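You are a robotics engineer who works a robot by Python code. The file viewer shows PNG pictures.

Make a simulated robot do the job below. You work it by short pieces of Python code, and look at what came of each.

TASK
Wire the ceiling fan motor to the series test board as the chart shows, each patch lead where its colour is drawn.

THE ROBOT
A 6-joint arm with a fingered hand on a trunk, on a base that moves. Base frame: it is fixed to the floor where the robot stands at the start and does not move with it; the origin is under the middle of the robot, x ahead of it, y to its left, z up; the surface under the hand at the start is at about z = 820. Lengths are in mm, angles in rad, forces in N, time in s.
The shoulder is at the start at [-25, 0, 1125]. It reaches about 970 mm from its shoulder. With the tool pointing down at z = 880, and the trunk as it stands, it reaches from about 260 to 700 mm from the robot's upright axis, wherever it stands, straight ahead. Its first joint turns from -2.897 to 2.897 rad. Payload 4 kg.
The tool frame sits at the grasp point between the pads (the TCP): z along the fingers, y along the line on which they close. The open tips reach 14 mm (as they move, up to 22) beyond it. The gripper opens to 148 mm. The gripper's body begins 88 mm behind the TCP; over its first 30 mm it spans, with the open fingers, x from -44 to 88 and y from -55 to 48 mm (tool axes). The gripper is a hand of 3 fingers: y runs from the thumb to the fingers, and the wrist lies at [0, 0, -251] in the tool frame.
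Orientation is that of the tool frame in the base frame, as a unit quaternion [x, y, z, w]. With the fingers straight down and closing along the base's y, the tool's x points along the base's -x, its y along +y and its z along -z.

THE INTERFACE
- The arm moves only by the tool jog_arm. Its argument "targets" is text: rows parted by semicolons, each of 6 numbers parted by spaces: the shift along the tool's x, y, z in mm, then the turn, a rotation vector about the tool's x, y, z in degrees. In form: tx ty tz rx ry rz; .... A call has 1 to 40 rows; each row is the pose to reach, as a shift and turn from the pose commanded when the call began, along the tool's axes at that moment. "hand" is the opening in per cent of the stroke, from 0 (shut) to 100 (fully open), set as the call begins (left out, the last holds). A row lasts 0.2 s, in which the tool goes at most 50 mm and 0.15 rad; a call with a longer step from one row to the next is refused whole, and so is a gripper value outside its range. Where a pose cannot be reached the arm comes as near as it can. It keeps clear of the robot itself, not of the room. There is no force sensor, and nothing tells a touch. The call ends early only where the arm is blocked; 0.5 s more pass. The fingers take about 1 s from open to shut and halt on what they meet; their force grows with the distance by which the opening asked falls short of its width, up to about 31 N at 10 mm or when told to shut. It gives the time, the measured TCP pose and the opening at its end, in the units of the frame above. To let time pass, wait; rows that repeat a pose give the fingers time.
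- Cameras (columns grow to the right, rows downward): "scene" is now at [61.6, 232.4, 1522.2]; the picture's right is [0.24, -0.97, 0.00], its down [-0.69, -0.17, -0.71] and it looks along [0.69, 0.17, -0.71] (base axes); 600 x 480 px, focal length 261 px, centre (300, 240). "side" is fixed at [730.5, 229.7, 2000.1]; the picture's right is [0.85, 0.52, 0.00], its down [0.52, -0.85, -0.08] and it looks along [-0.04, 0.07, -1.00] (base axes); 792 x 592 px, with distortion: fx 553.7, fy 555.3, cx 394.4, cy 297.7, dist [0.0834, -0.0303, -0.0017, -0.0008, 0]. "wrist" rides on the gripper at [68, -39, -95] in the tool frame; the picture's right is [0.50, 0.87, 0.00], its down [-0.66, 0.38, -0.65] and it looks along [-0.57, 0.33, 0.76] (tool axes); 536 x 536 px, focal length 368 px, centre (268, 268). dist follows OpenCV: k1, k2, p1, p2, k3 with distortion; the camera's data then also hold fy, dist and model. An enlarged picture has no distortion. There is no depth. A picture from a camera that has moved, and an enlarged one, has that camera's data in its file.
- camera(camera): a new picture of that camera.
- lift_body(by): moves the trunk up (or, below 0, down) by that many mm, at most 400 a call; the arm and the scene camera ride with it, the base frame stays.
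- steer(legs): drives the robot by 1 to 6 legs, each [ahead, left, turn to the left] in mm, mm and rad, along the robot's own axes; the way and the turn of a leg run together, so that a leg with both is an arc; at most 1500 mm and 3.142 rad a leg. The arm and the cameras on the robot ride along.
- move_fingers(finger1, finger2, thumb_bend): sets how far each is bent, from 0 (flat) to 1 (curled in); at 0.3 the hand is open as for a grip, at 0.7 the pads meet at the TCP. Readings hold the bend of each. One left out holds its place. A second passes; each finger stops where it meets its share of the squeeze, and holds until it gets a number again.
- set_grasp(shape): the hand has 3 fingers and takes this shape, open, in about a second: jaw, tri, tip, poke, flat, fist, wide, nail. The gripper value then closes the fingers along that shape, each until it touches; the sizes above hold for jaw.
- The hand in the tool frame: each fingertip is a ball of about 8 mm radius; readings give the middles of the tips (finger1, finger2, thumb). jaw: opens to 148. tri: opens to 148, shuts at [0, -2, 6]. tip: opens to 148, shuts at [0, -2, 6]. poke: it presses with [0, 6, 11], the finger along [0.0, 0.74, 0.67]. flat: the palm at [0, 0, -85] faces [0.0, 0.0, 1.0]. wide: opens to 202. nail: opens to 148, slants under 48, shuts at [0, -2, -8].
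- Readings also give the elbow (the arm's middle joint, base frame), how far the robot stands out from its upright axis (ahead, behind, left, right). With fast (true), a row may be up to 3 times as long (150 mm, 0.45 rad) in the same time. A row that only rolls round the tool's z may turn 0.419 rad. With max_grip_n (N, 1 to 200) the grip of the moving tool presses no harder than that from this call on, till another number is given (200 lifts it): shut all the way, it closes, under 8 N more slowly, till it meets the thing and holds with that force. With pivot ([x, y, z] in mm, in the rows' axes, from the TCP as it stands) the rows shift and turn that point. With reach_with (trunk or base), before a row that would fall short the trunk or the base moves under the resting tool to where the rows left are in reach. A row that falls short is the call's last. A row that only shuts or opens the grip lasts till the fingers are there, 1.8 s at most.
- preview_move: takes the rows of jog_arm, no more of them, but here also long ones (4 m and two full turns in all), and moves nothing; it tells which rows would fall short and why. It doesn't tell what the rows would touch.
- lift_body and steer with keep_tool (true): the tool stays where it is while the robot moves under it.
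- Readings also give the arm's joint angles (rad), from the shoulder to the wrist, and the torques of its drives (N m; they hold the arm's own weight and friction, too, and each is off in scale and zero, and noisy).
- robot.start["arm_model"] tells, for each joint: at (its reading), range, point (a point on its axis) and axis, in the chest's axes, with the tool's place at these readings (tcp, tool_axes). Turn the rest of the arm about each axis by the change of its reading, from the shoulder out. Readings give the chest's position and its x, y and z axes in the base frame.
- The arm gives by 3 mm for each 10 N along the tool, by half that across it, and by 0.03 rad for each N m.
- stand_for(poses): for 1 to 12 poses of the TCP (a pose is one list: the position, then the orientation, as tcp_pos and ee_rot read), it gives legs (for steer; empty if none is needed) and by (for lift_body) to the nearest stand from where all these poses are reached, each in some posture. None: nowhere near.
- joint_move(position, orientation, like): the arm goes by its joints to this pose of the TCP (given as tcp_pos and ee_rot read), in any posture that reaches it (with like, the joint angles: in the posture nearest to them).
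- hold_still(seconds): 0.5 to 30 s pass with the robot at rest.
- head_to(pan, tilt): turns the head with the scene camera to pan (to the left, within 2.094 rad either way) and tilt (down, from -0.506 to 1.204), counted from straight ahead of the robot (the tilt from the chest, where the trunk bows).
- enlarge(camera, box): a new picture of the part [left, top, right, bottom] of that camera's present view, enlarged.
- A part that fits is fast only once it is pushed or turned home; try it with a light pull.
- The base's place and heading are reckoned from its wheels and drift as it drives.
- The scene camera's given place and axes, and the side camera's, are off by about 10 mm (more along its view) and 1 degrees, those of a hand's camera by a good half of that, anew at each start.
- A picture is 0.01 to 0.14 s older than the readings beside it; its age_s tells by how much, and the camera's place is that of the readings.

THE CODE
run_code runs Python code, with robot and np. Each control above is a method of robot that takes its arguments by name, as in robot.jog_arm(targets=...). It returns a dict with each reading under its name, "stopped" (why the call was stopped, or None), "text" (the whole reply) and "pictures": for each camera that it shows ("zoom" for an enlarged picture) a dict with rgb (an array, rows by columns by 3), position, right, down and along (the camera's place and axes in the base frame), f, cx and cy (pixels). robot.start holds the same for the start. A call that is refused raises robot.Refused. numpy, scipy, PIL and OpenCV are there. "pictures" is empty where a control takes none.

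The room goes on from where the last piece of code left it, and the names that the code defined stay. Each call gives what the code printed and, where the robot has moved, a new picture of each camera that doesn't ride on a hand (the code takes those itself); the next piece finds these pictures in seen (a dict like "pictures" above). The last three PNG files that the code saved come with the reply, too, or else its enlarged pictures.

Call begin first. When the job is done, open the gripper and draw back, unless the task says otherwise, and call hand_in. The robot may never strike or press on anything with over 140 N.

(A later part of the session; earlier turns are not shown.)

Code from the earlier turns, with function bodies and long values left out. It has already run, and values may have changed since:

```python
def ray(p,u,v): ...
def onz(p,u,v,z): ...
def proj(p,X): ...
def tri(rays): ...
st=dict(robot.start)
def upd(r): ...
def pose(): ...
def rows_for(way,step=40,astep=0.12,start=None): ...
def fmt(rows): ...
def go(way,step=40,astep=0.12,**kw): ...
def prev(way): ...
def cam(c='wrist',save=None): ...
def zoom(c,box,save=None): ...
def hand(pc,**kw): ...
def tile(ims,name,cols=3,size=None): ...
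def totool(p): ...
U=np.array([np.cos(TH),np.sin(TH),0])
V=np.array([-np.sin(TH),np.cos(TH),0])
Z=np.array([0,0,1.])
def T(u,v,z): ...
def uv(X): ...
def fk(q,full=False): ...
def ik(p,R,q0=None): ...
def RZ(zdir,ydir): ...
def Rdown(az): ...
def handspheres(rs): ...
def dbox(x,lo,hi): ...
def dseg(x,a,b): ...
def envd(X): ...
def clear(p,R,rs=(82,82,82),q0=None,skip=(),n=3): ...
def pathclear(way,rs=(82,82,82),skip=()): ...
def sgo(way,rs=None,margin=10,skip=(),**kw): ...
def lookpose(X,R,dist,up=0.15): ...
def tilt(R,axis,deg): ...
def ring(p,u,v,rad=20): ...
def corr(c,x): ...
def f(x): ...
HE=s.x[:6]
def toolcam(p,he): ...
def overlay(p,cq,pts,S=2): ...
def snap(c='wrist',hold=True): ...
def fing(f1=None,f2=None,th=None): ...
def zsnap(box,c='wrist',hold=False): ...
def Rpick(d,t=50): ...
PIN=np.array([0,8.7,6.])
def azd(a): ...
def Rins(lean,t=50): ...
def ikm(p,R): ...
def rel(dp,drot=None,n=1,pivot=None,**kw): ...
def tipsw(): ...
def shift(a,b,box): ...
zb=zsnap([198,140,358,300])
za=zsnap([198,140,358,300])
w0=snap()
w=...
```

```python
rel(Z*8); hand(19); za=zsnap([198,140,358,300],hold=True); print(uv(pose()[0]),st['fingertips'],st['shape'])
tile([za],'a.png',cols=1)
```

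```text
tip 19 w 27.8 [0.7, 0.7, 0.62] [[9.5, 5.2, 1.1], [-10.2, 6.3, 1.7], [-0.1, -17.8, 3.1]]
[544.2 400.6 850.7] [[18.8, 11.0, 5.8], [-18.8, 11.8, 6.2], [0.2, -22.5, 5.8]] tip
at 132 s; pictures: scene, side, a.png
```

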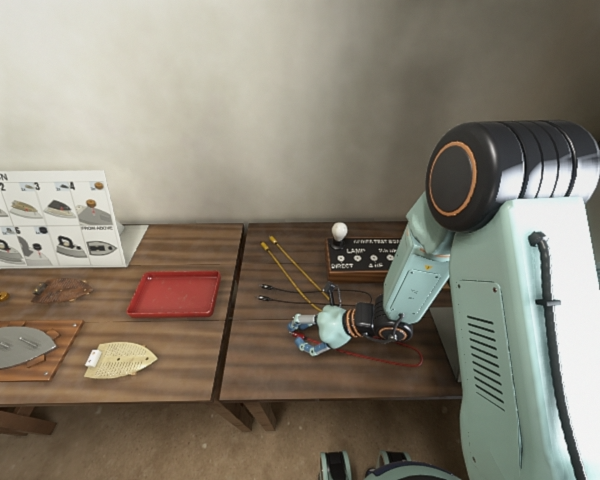

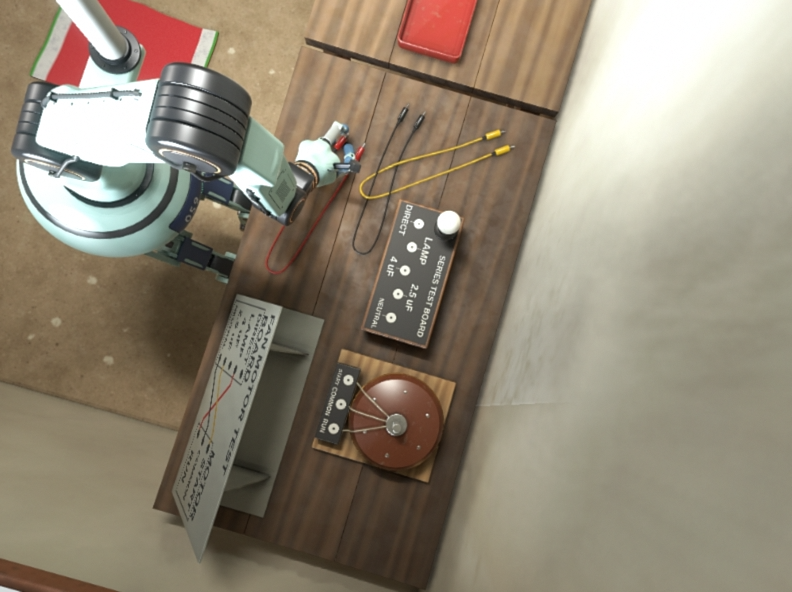

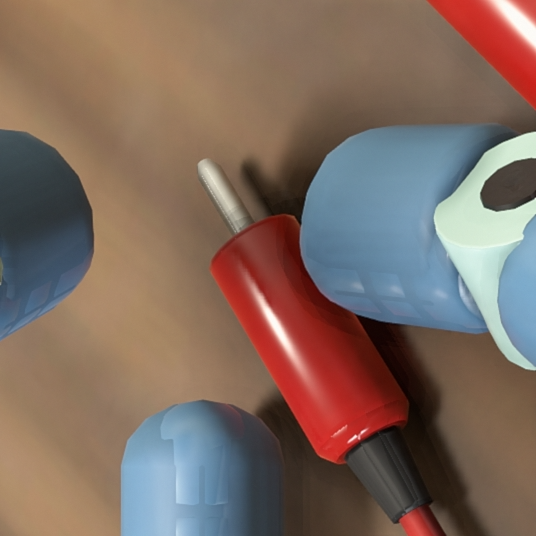

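```python
def plugflat(zp,tip,rel_,z=826.5):
    q=corr(zp,HE); a=onz(q,*tip,z); b=onz(q,*rel_,z); d=(a-b)/np.linalg.norm(a-b); print('tip',uv(a),'len',round(np.linalg.norm(a-b),1),'az',round(np.degrees(np.arctan2(d@V,d@U)),1))
    return (a+b)/2+d*27,d
tp,d=plugflat(za,(205,163),(413,508))
G=tp-d*(14+20); R=Rpick(d,50); p=G-R.apply(PIN); p[2]=849
go([(p,R)]); 
rel(-Z*(pose()[0][2]-841.0),n=2); za=zsnap([198,140,358,300],hold=True); print(uv(pose()[0]),st['fingertips'])
hand(0,max_grip_n=12); zb=zsnap([198,140,358,300],hold=True); print(uv(pose()[0]),st['fingertips'],st['grip_width'])
zc=zsnap([198,140,358,300],hold=True); print(uv(pose()[0]),st['fingertips'],st['grip_width'])
tile([za,zb,zc],'a.png',cols=3)
```

```text
tip [554.  428.2 826.5] len 52.5 az 69.0
at [421.7 522.3 850.2] err [-0.2 -1.8  1.2] ang 0.003 w 27.7 q [-0.103, 0.668, 0.0, 2.47, 2.135, 0.922, -0.155]
[542.9 397.1 841.3] [[18.8, 11.0, 5.8], [-18.4, 10.4, 5.5], [0.2, -22.5, 5.8]]
tip 0 w 4.6 [0.69, 0.69, 0.73] [[10.9, 3.3, 5.1], [-10.6, 3.3, 4.8], [-0.2, -3.0, 2.4]]
[542.9 397.2 841.1] [[10.9, 3.3, 5.1], [-10.6, 3.3, 4.8], [-0.2, -3.0, 2.4]] 4.6
[542.9 397.2 841.1] [[10.9, 3.3, 5.1], [-10.6, 3.3, 4.8], [-0.2, -3.0, 2.4]] 4.6
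at 137 s; pictures: scene, side, a.png
```

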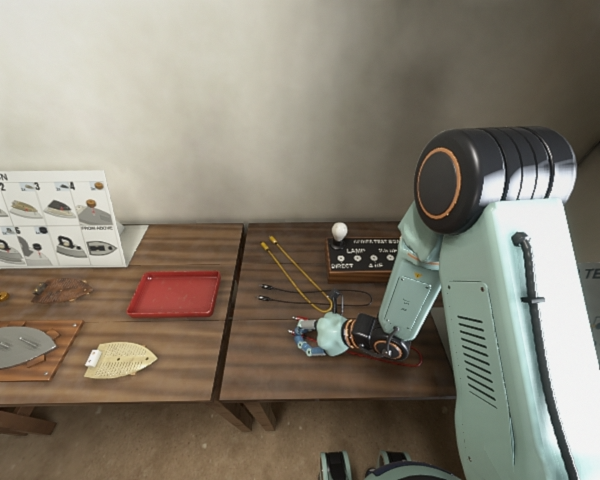

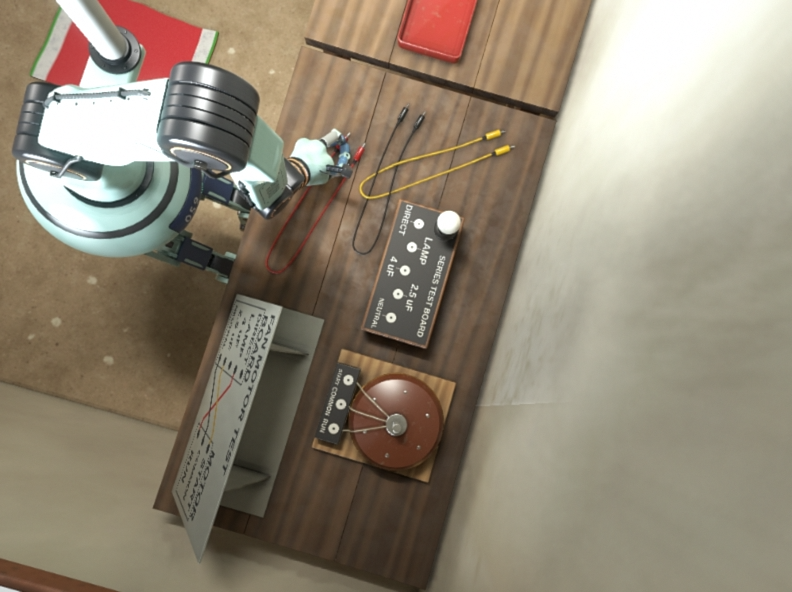

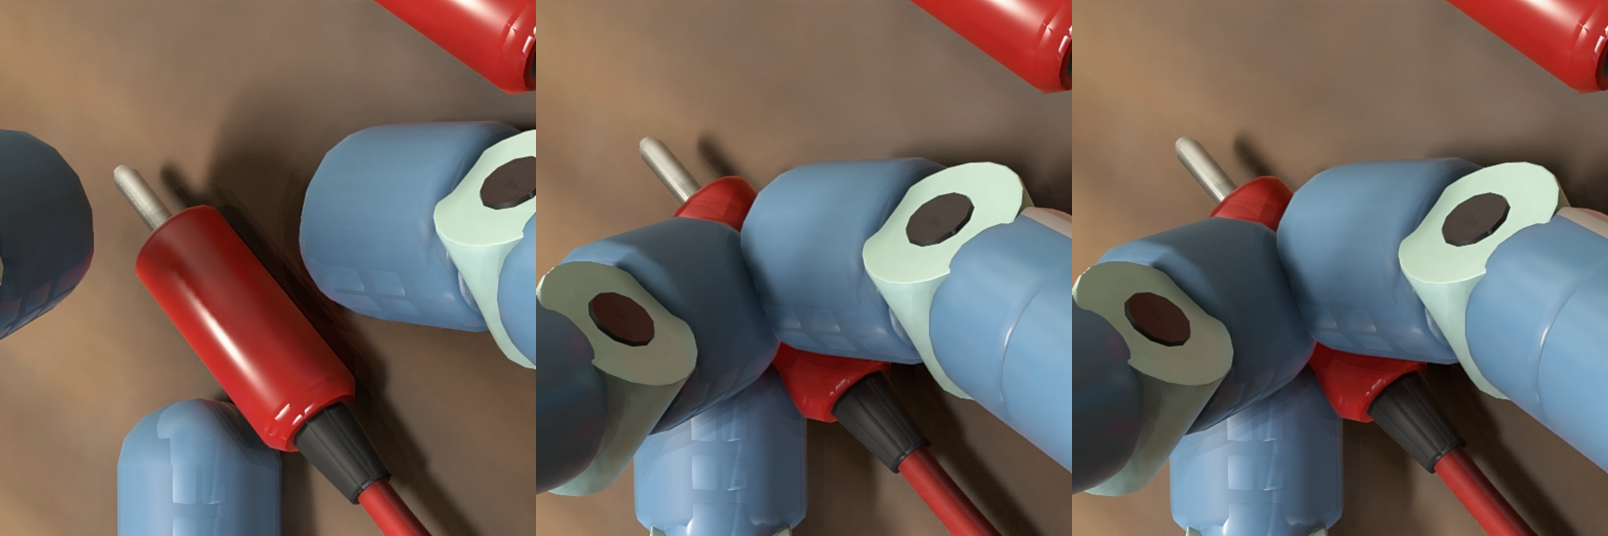

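```python
hand(22); rel(Z*3); za=zsnap([198,140,358,300],hold=True); print(uv(pose()[0]),st['fingertips'])
fing(0.635,0.635,0.58); zb=zsnap([198,140,358,300],hold=True); print(uv(pose()[0]),st['fingertips'])
tile([za,zb],'a.png',cols=2)
```

```text
tip 22 w 33.1 [0.62, 0.62, 0.61] [[21.0, 11.0, 6.2], [-20.8, 10.8, 5.5], [-0.3, -24.0, 6.8]]
[543.3 398.5 843.1] [[21.1, 12.1, 6.1], [-22.1, 12.3, 5.7], [-0.3, -24.0, 6.8]]
{'finger1': 0.635, 'finger2': 0.635, 'thumb_bend': 0.58} w 31.3 [0.63, 0.63, 0.57] [[19.0, 10.5, 6.1], [-18.5, 9.6, 6.0], [0.2, -31.9, 5.9]]
[543.3 398.5 843.1] [[19.0, 10.5, 6.1], [-18.5, 9.6, 6.0], [0.2, -31.9, 5.9]]
at 140 s; pictures: scene, side, a.png
```

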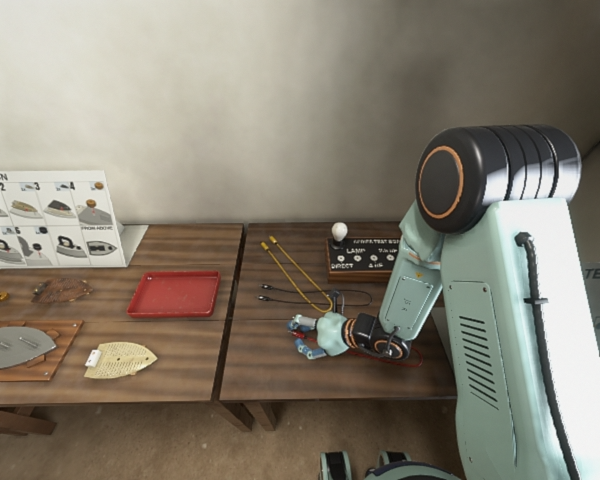

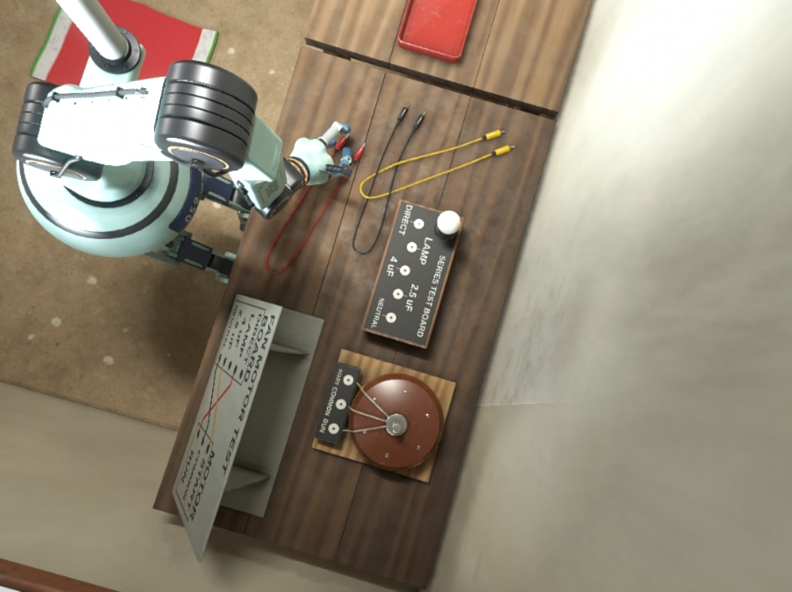

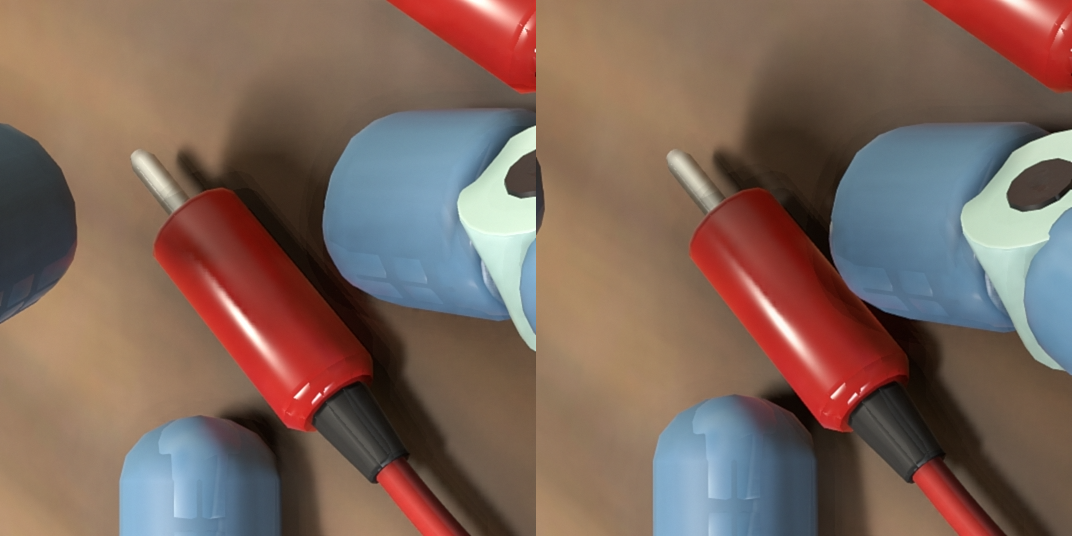

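```python
tp,d=plugflat(zb,(136,153),(391,470))
P,R=pose(); print('plug tip in tool',R.inv().apply(tp-P),R.inv().apply(d)*100)
G=tp-d*(14+18); dd=G-(P+R.apply(PIN)); dd[2]=0; print(dd)
rel(dd-Z*2.2); ims=[]
for b,dz in [(0.648,1.1),(0.658,0.8),(0.668,0),(0.678,0)]:
    fing(b,b)
    if dz: rel(-Z*dz)
    ims.append(zsnap([198,140,358,300],hold=True)); print(uv(pose()[0]),st['fingertips'],tipsw()[:2,2])
tile(ims,'a.png',cols=2)
```

```text
tip [556.  430.1 826.5] len 53.6 az 69.0
plug tip in tool [ 0.5 -9.4 36.9] [  0.2 -64.5  76.4]
[0.8 3.2 0. ]
{'finger1': 0.648, 'finger2': 0.648} w 29.3 [0.64, 0.64, 0.57] [[17.1, 8.6, 6.0], [-16.5, 9.3, 6.6], [0.2, -31.9, 5.9]]
[544.2 400.3 839.4] [[17.1, 8.6, 6.0], [-16.6, 9.1, 5.4], [0.2, -31.9, 5.9]] [829.  828.9]
{'finger1': 0.658, 'finger2': 0.658} w 28.9 [0.65, 0.65, 0.57] [[14.8, 8.0, 5.7], [-14.5, 7.6, 5.8], [0.2, -31.9, 5.9]]
[544.7 402.1 837.3] [[16.4, 9.1, 5.1], [-14.5, 7.6, 5.8], [0.2, -31.9, 5.9]] [827.1 827.7]
{'finger1': 0.668, 'finger2': 0.668} w 27.2 [0.66, 0.65, 0.57] [[12.8, 8.1, 5.9], [-15.0, 9.1, 4.9], [0.2, -31.9, 5.9]]
[544.6 402.1 837.1] [[13.9, 7.0, 6.3], [-13.1, 6.9, 5.7], [0.2, -31.9, 5.9]] [827.7 828.1]
{'finger1': 0.678, 'finger2': 0.678} w 25.6 [0.67, 0.66, 0.57] [[10.6, 7.3, 6.6], [-13.8, 4.9, 5.8], [0.2, -31.9, 5.9]]
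[544.7 402.1 837.2] [[10.6, 7.3, 6.6], [-13.8, 4.9, 5.8], [0.2, -31.9, 5.9]] [827.4 829.7]
at 148 s; pictures: scene, side, a.png
```

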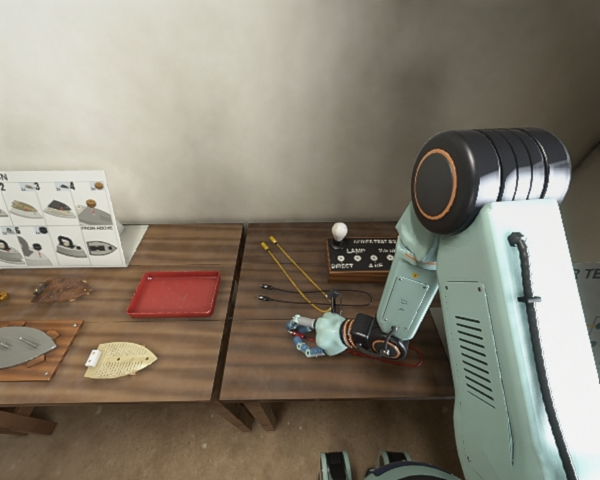

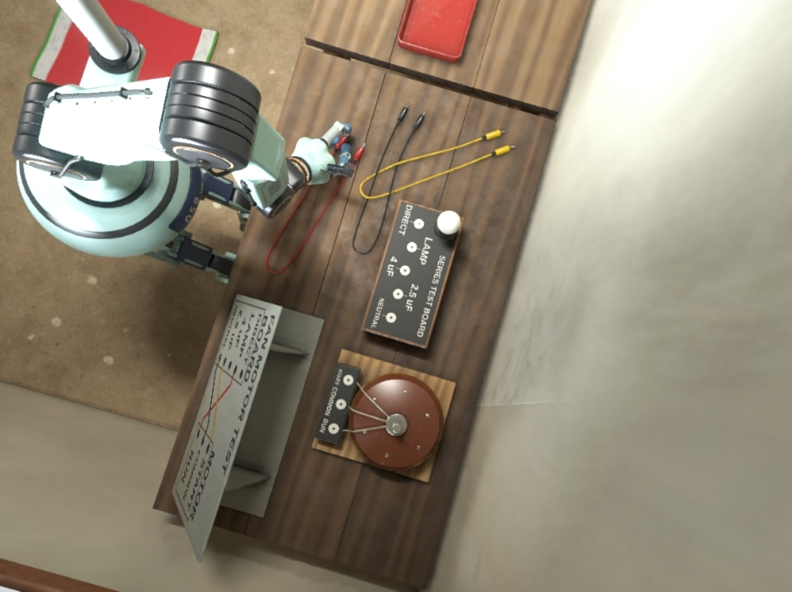

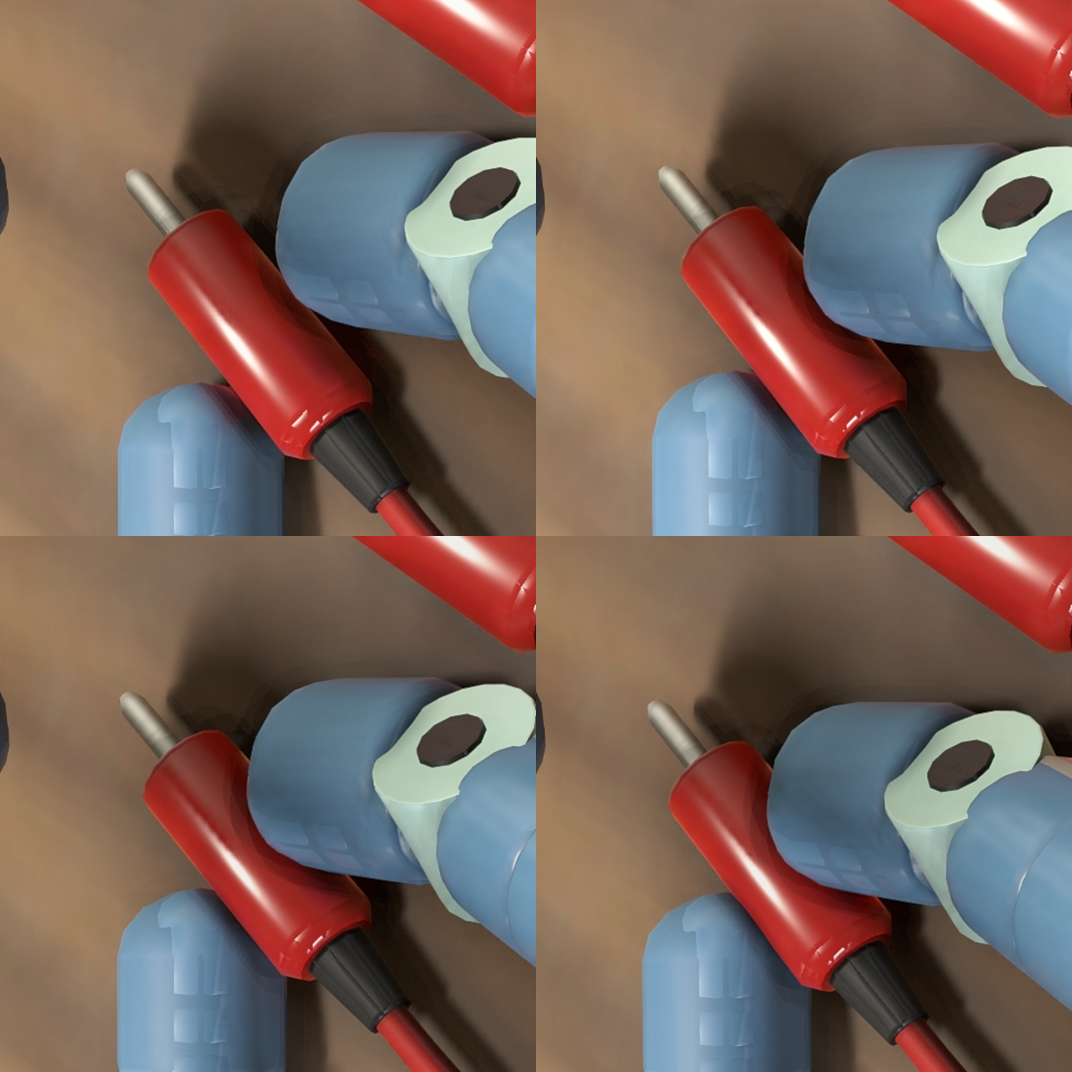

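```python
ims=[]
for dz in [10,15]:
    rel(Z*dz,n=3); ims.append(zsnap([198,140,358,300],hold=True)); print(uv(pose()[0]),st['fingertips'])
ims.append(snap())
tile(ims,'a.png',cols=3)
```

```text
[545.1 401.4 848.6] [[10.6, 7.3, 6.6], [-13.1, 7.5, 6.1], [0.2, -31.9, 5.9]]
[545.2 400.  864.3] [[9.6, 7.1, 7.0], [-13.1, 7.5, 6.1], [0.2, -31.9, 5.9]]
at 152 s; pictures: scene, side, a.png
```

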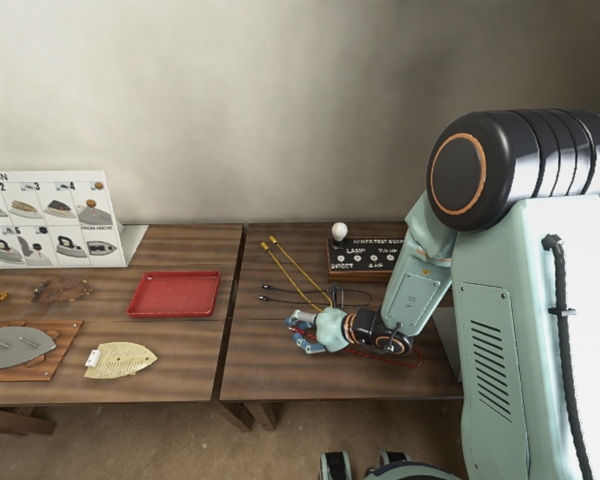

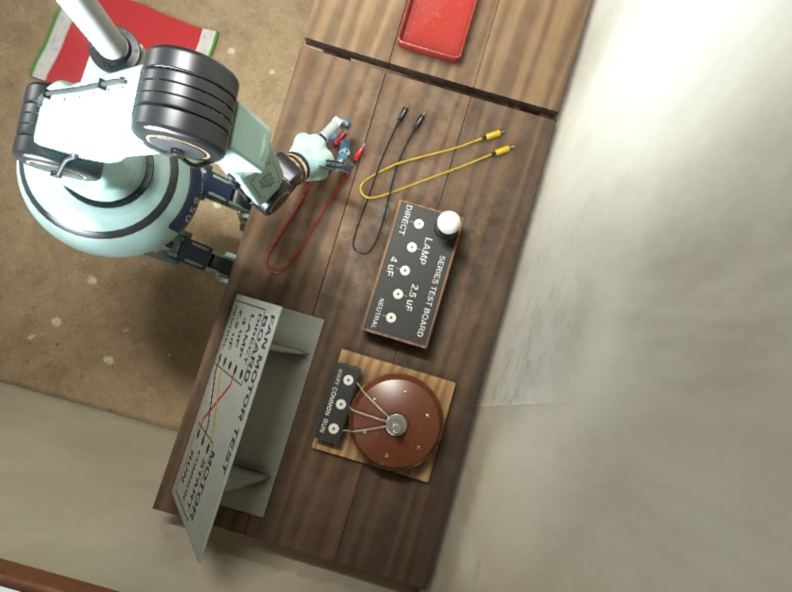

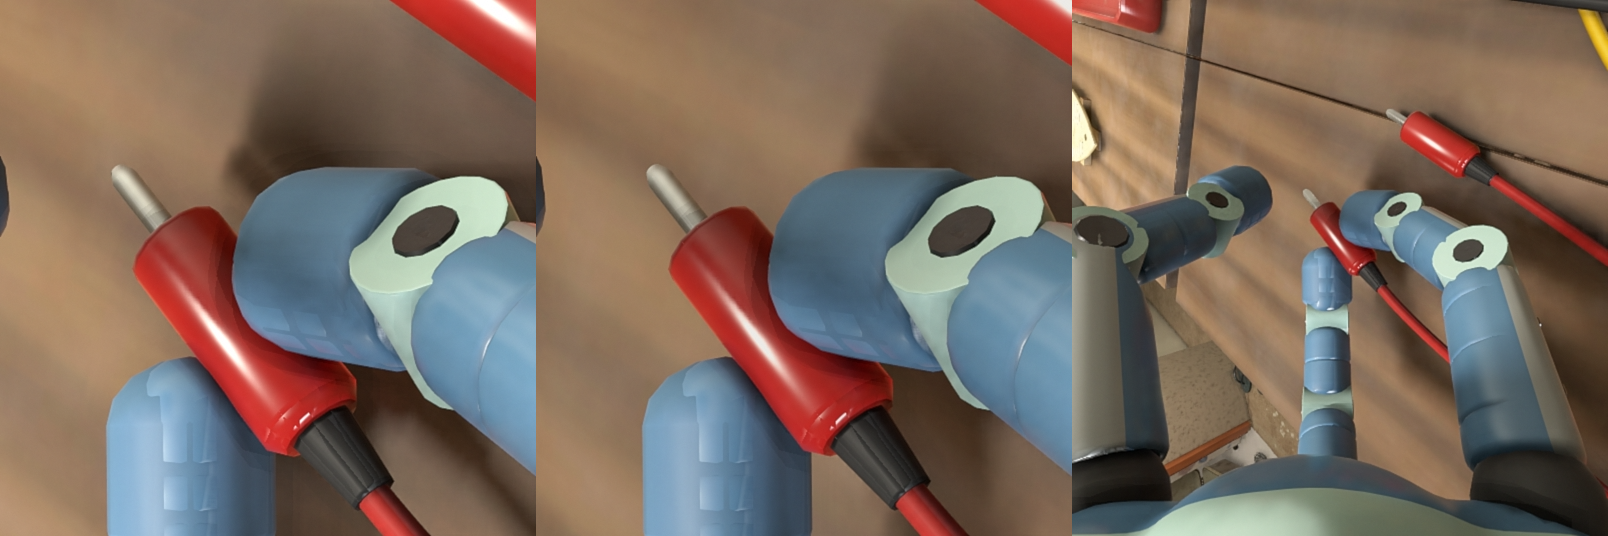

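```python
def onplane(q,u,v,n,c):
    o,d=ray(q,u,v); return o+d*(c-o@n)/(d@n)
ims=[]
for b in [0.66,0.68,0.69,0.70]:
    fing(th=b); ims.append(zsnap([198,140,358,300],hold=True)); print(st['fingertips'])
tile(ims,'a.png',cols=2)
```

```text
{'thumb_bend': 0.66} w 15.5 [0.65, 0.68, 0.65] [[13.9, 7.8, 5.8], [-10.2, 5.9, 5.4], [0.2, -19.2, 6.6]]
[[11.8, 9.1, 5.2], [-13.5, 4.8, 4.5], [0.3, -15.5, 6.4]]
{'thumb_bend': 0.68} w 6.6 [0.68, 0.68, 0.67] [[10.6, 6.1, 4.7], [-10.1, 5.9, 5.4], [0.2, -11.9, 6.1]]
[[12.2, 6.0, 4.2], [-11.3, 7.4, 5.9], [0.2, -11.9, 6.1]]
{'thumb_bend': 0.69} w 5.4 [0.67, 0.67, 0.68] [[12.2, 6.0, 4.2], [-11.3, 7.4, 5.9], [0.1, -10.2, 6.0]]
[[12.2, 6.0, 4.2], [-11.3, 7.4, 5.9], [0.1, -10.2, 6.0]]
{'thumb_bend': 0.7} w 3.8 [0.67, 0.67, 0.69] [[12.2, 6.0, 4.2], [-11.3, 7.4, 5.9], [-0.2, -8.0, 6.0]]
[[12.2, 6.0, 4.2], [-11.3, 7.4, 5.9], [-0.2, -8.0, 6.0]]
at 158 s; pictures: scene, side, a.png
```

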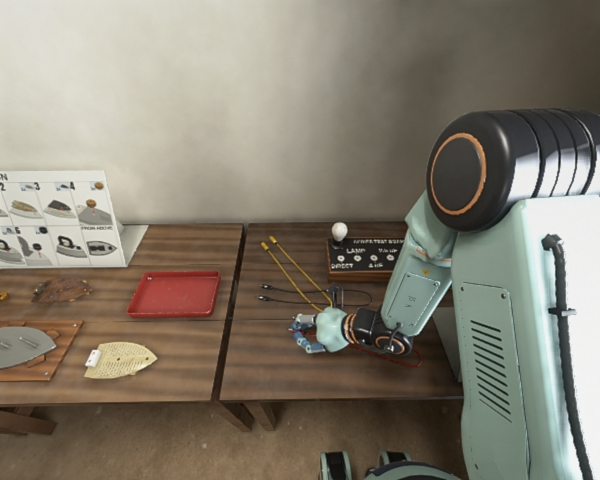

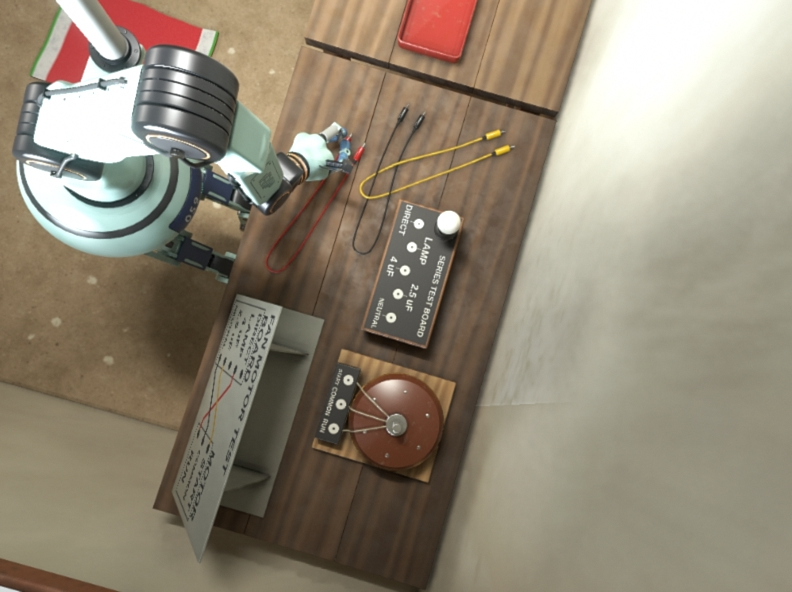

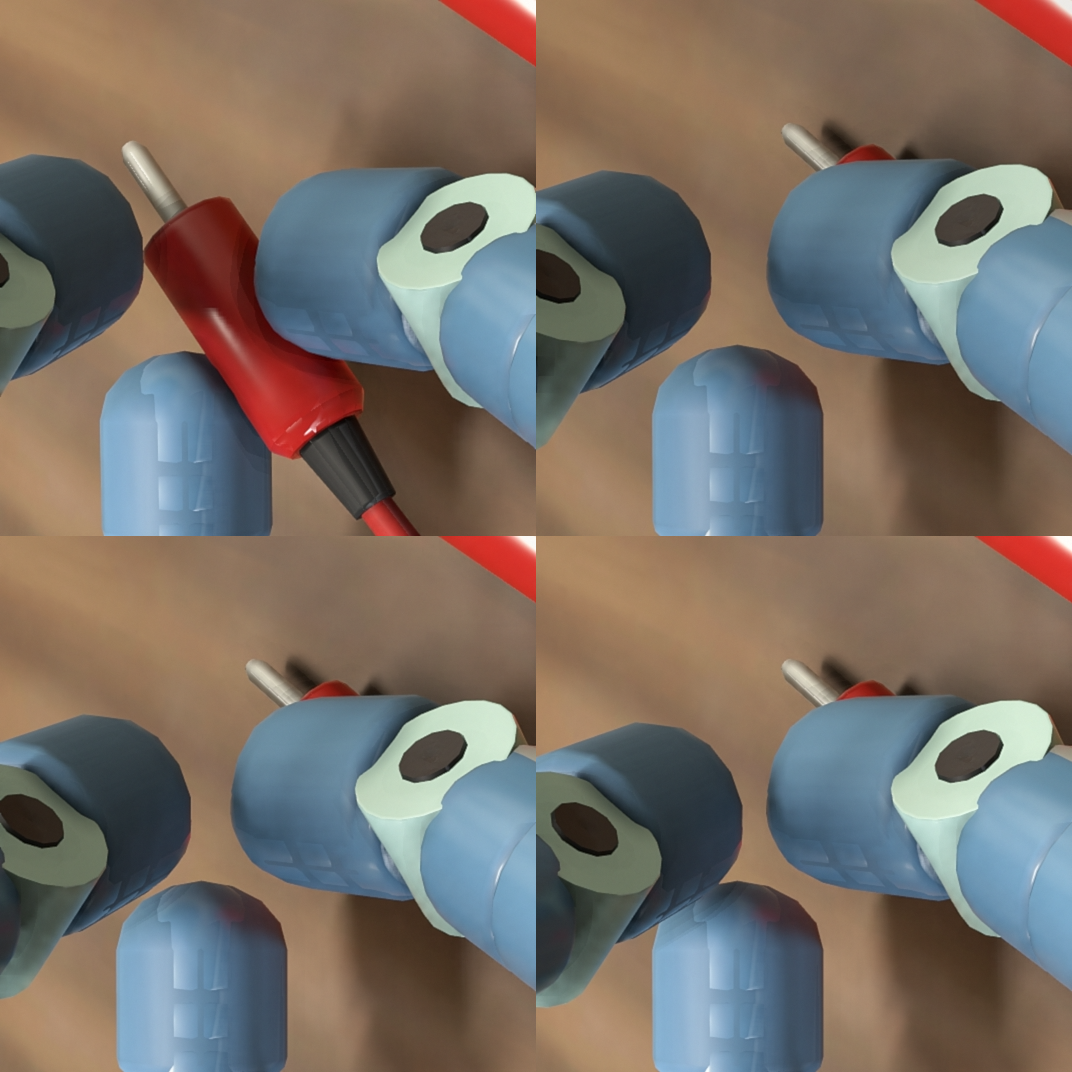

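```python
hand(25); rel(-Z*12); upd(robot.hold_still(seconds=0.5)); hand(16); za=zsnap([198,140,358,300],hold=True); print(uv(pose()[0]),st['fingertips'])
tile([za],'a.png',cols=1)
```

```text
tip 25 w 38.2 [0.6, 0.6, 0.6] [[21.7, 13.3, 6.4], [-22.5, 12.9, 6.0], [-0.3, -26.1, 5.4]]
tip 16 w 22.8 [0.64, 0.64, 0.64] [[17.2, 9.7, 6.0], [-16.3, 8.8, 6.1], [0.0, -20.1, 6.4]]
[544.2 399.7 852.5] [[17.2, 9.7, 6.0], [-17.1, 9.7, 5.9], [0.0, -20.1, 6.4]]
at 161 s; pictures: scene, side, a.png
```

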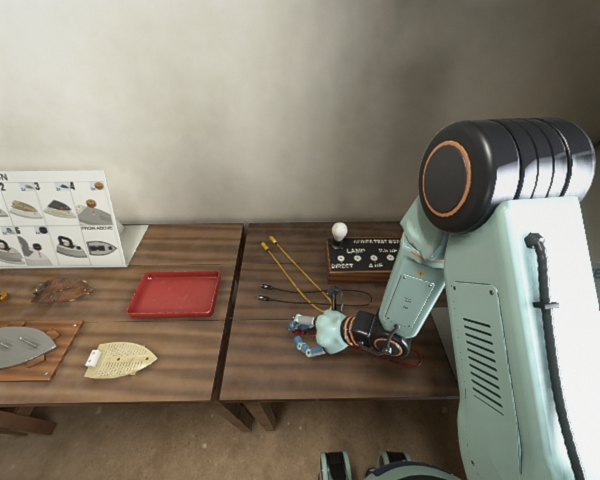

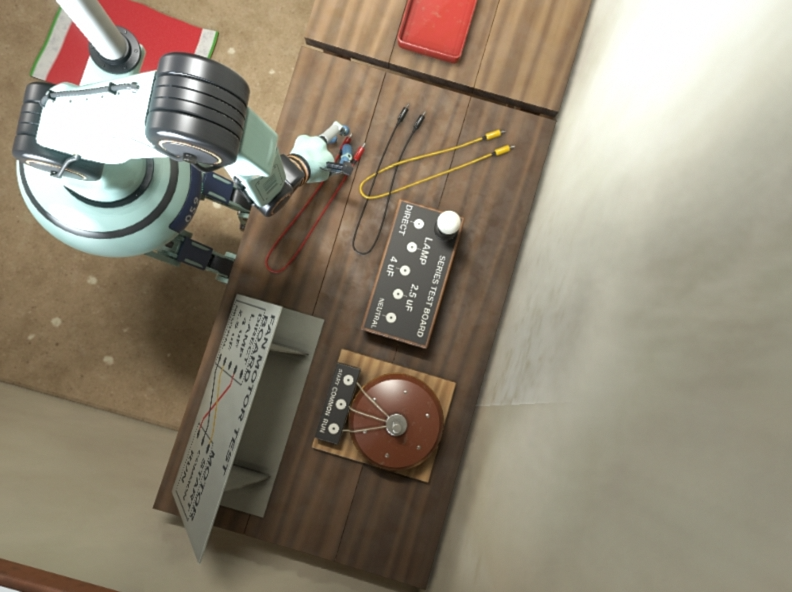

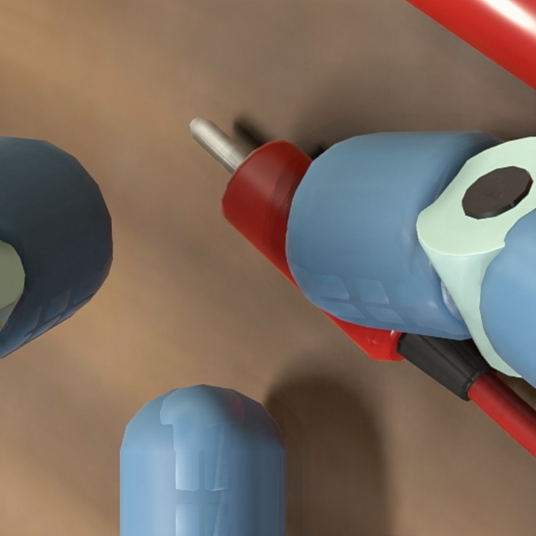

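```python
tp,d=plugflat(za,(194,122),(480,385))
G=tp-d*(14+19); R=Rpick(d,50); p=G-R.apply(PIN); p[2]=850
go([(p,R)]); 
rel(-Z*(pose()[0][2]-840.5),n=2); za=zsnap([198,140,358,300],hold=True); print(uv(pose()[0]),st['fingertips'])
rel(-Z*3.5); zb=zsnap([198,140,358,300],hold=True); print(uv(pose()[0]),st['fingertips'],tipsw()[:,2])
tile([za,zb],'a.png',cols=2)
```

```text
tip [562.6 433.3 826.5] len 53.7 az 75.9
at [434.4 532.6 850.7] err [1.6 1.1 0.7] ang 0.008 w 22.8 q [-0.084, 0.674, 0.0, 2.37, 1.932, 0.876, -0.049]
[554.8 403.7 839.8] [[17.2, 9.7, 6.0], [-16.6, 9.8, 6.7], [0.0, -20.1, 6.4]]
[556.1 401.9 838.8] [[17.3, 8.2, 4.5], [-16.9, 8.5, 4.9], [0.0, -20.1, 6.4]] [829.6 829.1 850.1]
at 165 s; pictures: scene, side, a.png
```

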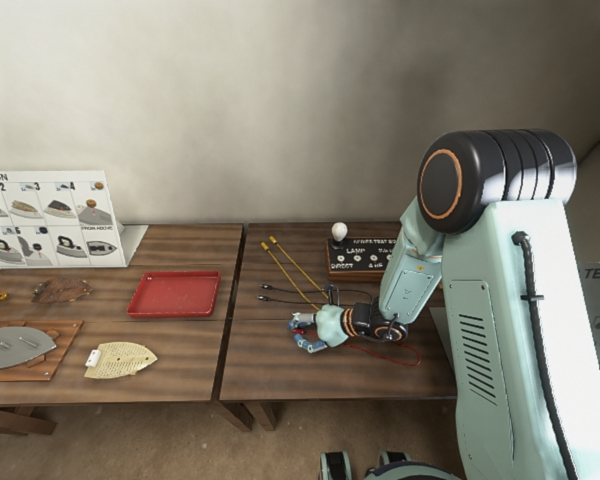

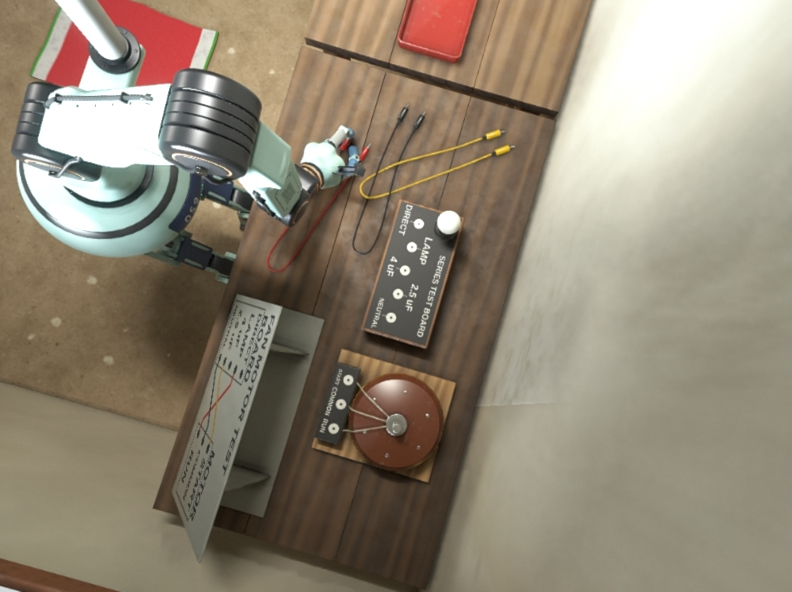

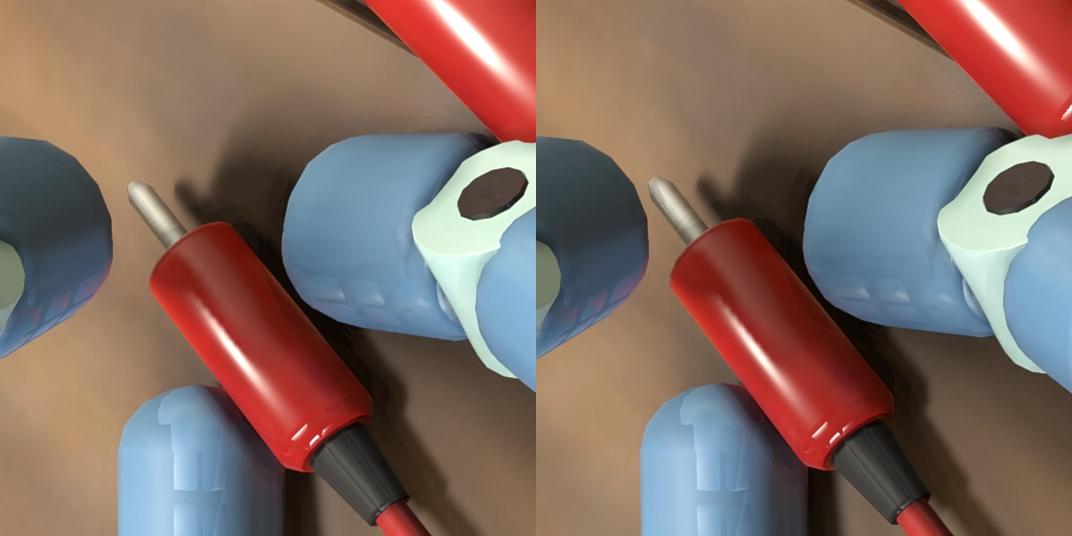

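```python
hand(0,max_grip_n=7); za=zsnap([198,140,358,300],hold=True); print(uv(pose()[0]),st['fingertips'],tipsw()[:,2],st['grip_width'])
rel(Z*10,n=3); zb=zsnap([198,140,358,300],hold=True); print(uv(pose()[0]),st['fingertips'],tipsw()[:,2],st['grip_width'])
tile([za,zb],'a.png',cols=2)
```

```text
tip 0 w 5.1 [0.68, 0.68, 0.7] [[12.0, 4.2, 6.4], [-12.2, 3.8, 6.7], [0.6, -7.6, 5.3]]
[554.8 402.8 836.2] [[10.8, 2.8, 4.5], [-12.2, 3.8, 6.7], [0.6, -7.6, 5.3]] [831.1 829.  838.6] 5.4
[555.7 401.3 845. ] [[9.2, 3.4, 5.4], [-9.8, 3.3, 5.0], [-0.1, -5.0, 4.0]] [838.9 839.3 846.2] 4.2
at 168 s; pictures: scene, side, a.png
```

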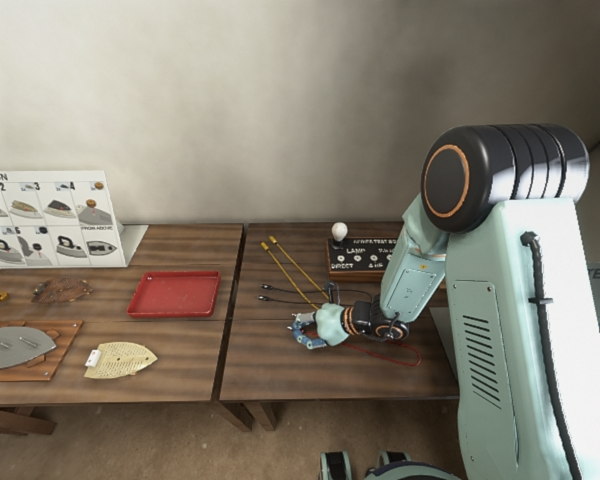

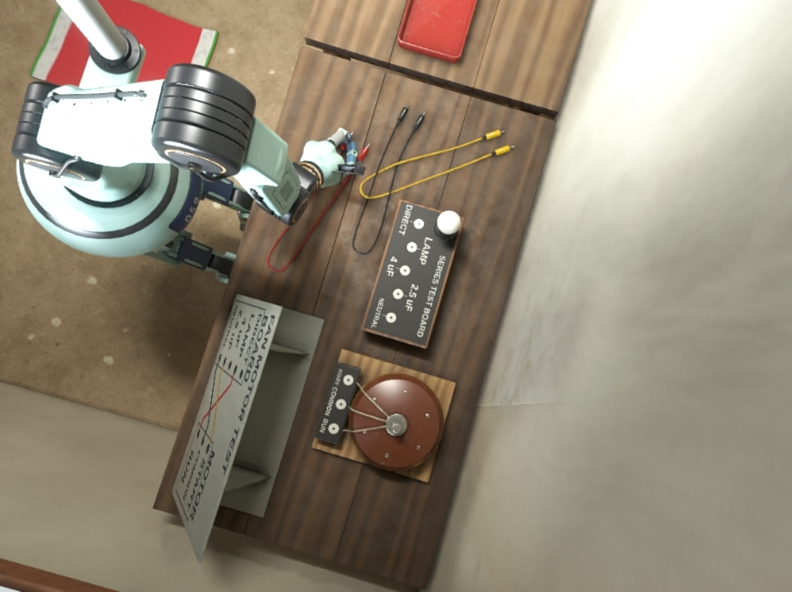

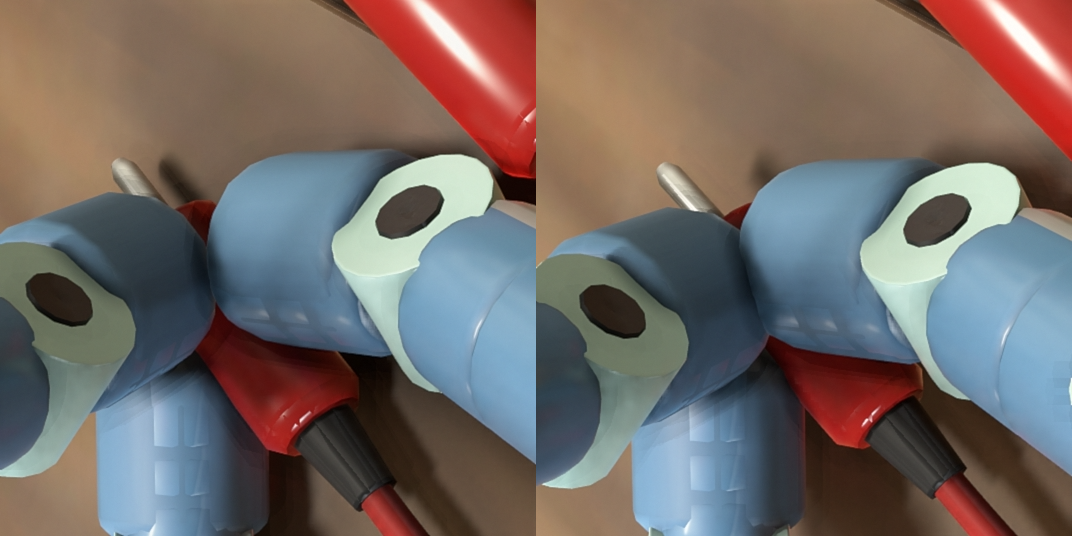

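```python
def plugtool(zp,tip,rel_,x=0):
    q=toolcam(zp,HE); a=onplane(q,*tip,np.array([1.,0,0]),x); b=onplane(q,*rel_,np.array([1.,0,0]),x); L=np.linalg.norm(a-b); d=(a-b)/L
    m=(zp['tips'][0]+zp['tips'][1])/2; n=np.array([0,d[2],-d[1]])
    print('tip',a,'len',round(L,1),'lean',round(np.degrees(np.arctan2(-d[1],d[2])),1),'pinch from tip',round((a-m)@d,1),'axis below fingers',round((a-m)@n,1),'below thumb',round((a-zp['tips'][2])@n,1))
    return a,d
plugtool(za,(116,161),(378,497),-0.7);plugtool(zb,(125,165),(413,483),-0.3)
ims=[]
for i in range(3):
    upd(robot.hold_still(seconds=1.5)); ims.append(zsnap([198,140,358,300],hold=True)); print(st['fingertips'])
tile(ims,'a.png',cols=3)
```

```text
tip [ -0.7 -12.2  32.9] len 55.2 lean 39.5 pinch from tip 30.9 axis below fingers 5.4 below thumb 14.0
tip [ -0.3 -11.1  32.2] len 54.1 lean 46.2 pinch from tip 29.1 axis below fingers 9.5 below thumb 16.2
[[9.2, 3.4, 5.4], [-9.8, 3.3, 5.0], [-0.1, -5.0, 4.0]]
[[9.2, 3.4, 5.4], [-9.8, 3.3, 5.0], [-0.1, -5.0, 4.0]]
[[9.2, 3.4, 5.4], [-9.8, 3.3, 5.0], [-0.1, -5.0, 4.0]]
at 174 s; pictures: scene, side, a.png
```

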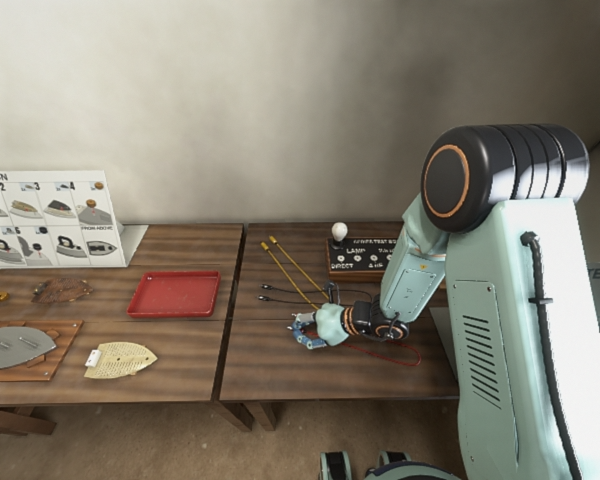

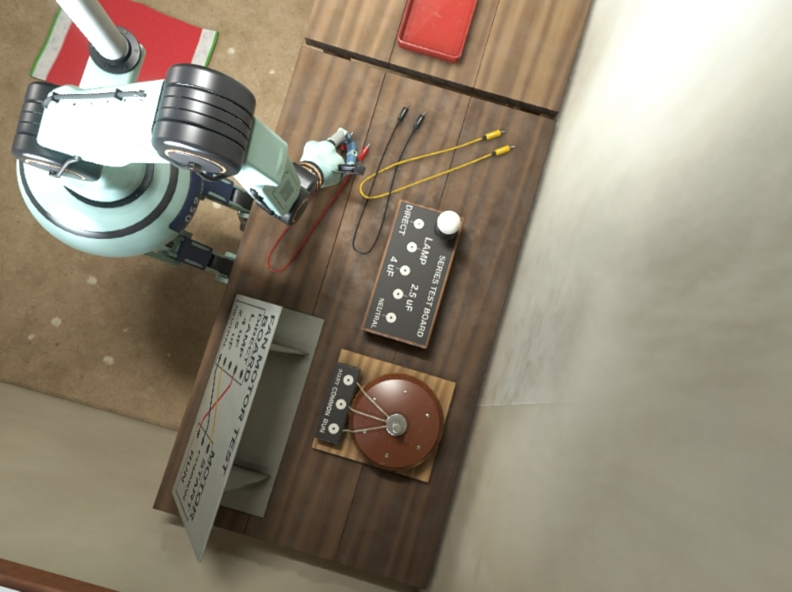

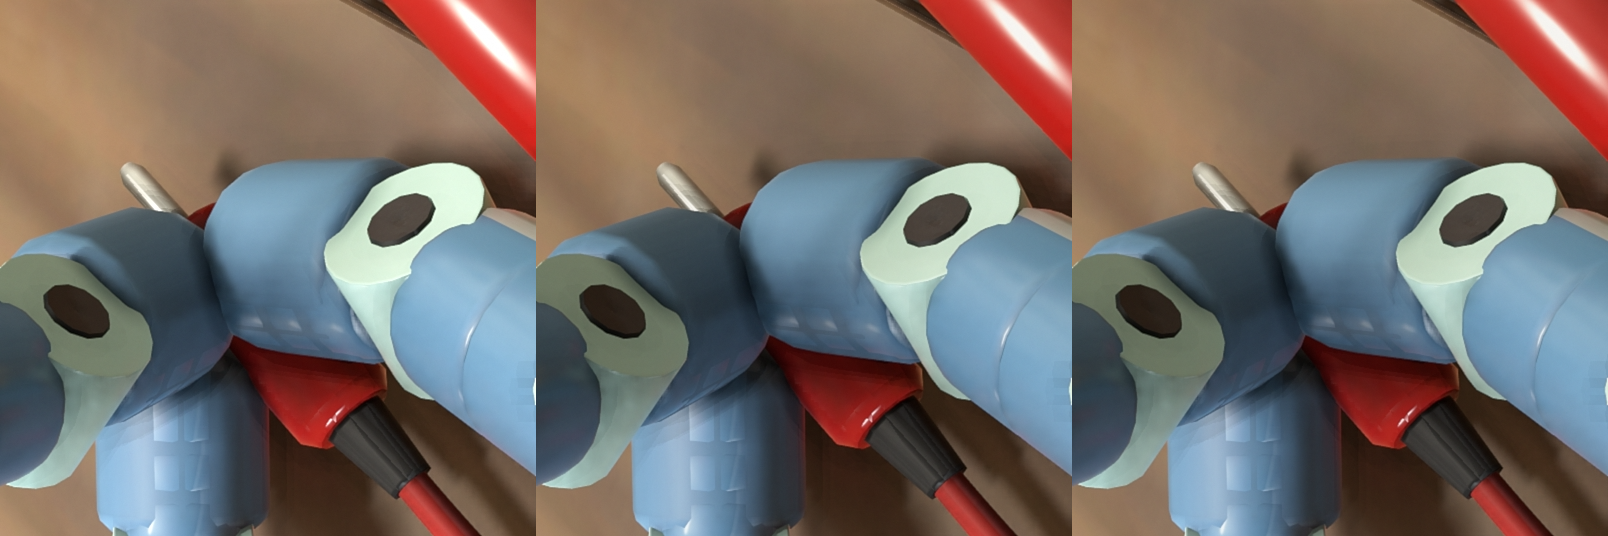

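```python
rel(-Z*4); hand(24); rel(Z*14,n=2); upd(robot.hold_still(seconds=0.5)); hand(16)
P,R=pose(); d=R.apply([0,0,1.]); d[2]=0; d/=np.linalg.norm(d)
R=Rpick(d,35); go([(P+d*-3,R)])
za=zsnap([198,140,358,300],hold=True); print(uv(pose()[0]),st['fingertips'])
tile([za],'a.png',cols=1)
```

```text
tip 24 w 36.2 [0.6, 0.6, 0.6] [[21.6, 12.8, 6.1], [-22.7, 13.6, 6.1], [-0.3, -25.2, 6.6]]
tip 16 w 23.6 [0.64, 0.64, 0.64] [[15.3, 9.6, 4.9], [-17.4, 10.2, 5.0], [-1.0, -18.9, 6.0]]
at [432.7 529.9 857.3] err [-0.8  0.4  1.3] ang 0.007 w 23.5 q [-0.209, 0.527, 0.0, 2.358, 1.859, 0.545, 0.187]
[554.5 400.6 857.3] [[16.7, 9.9, 6.8], [-16.9, 10.7, 5.8], [0.2, -20.6, 6.0]]
at 179 s; pictures: scene, side, a.png
```

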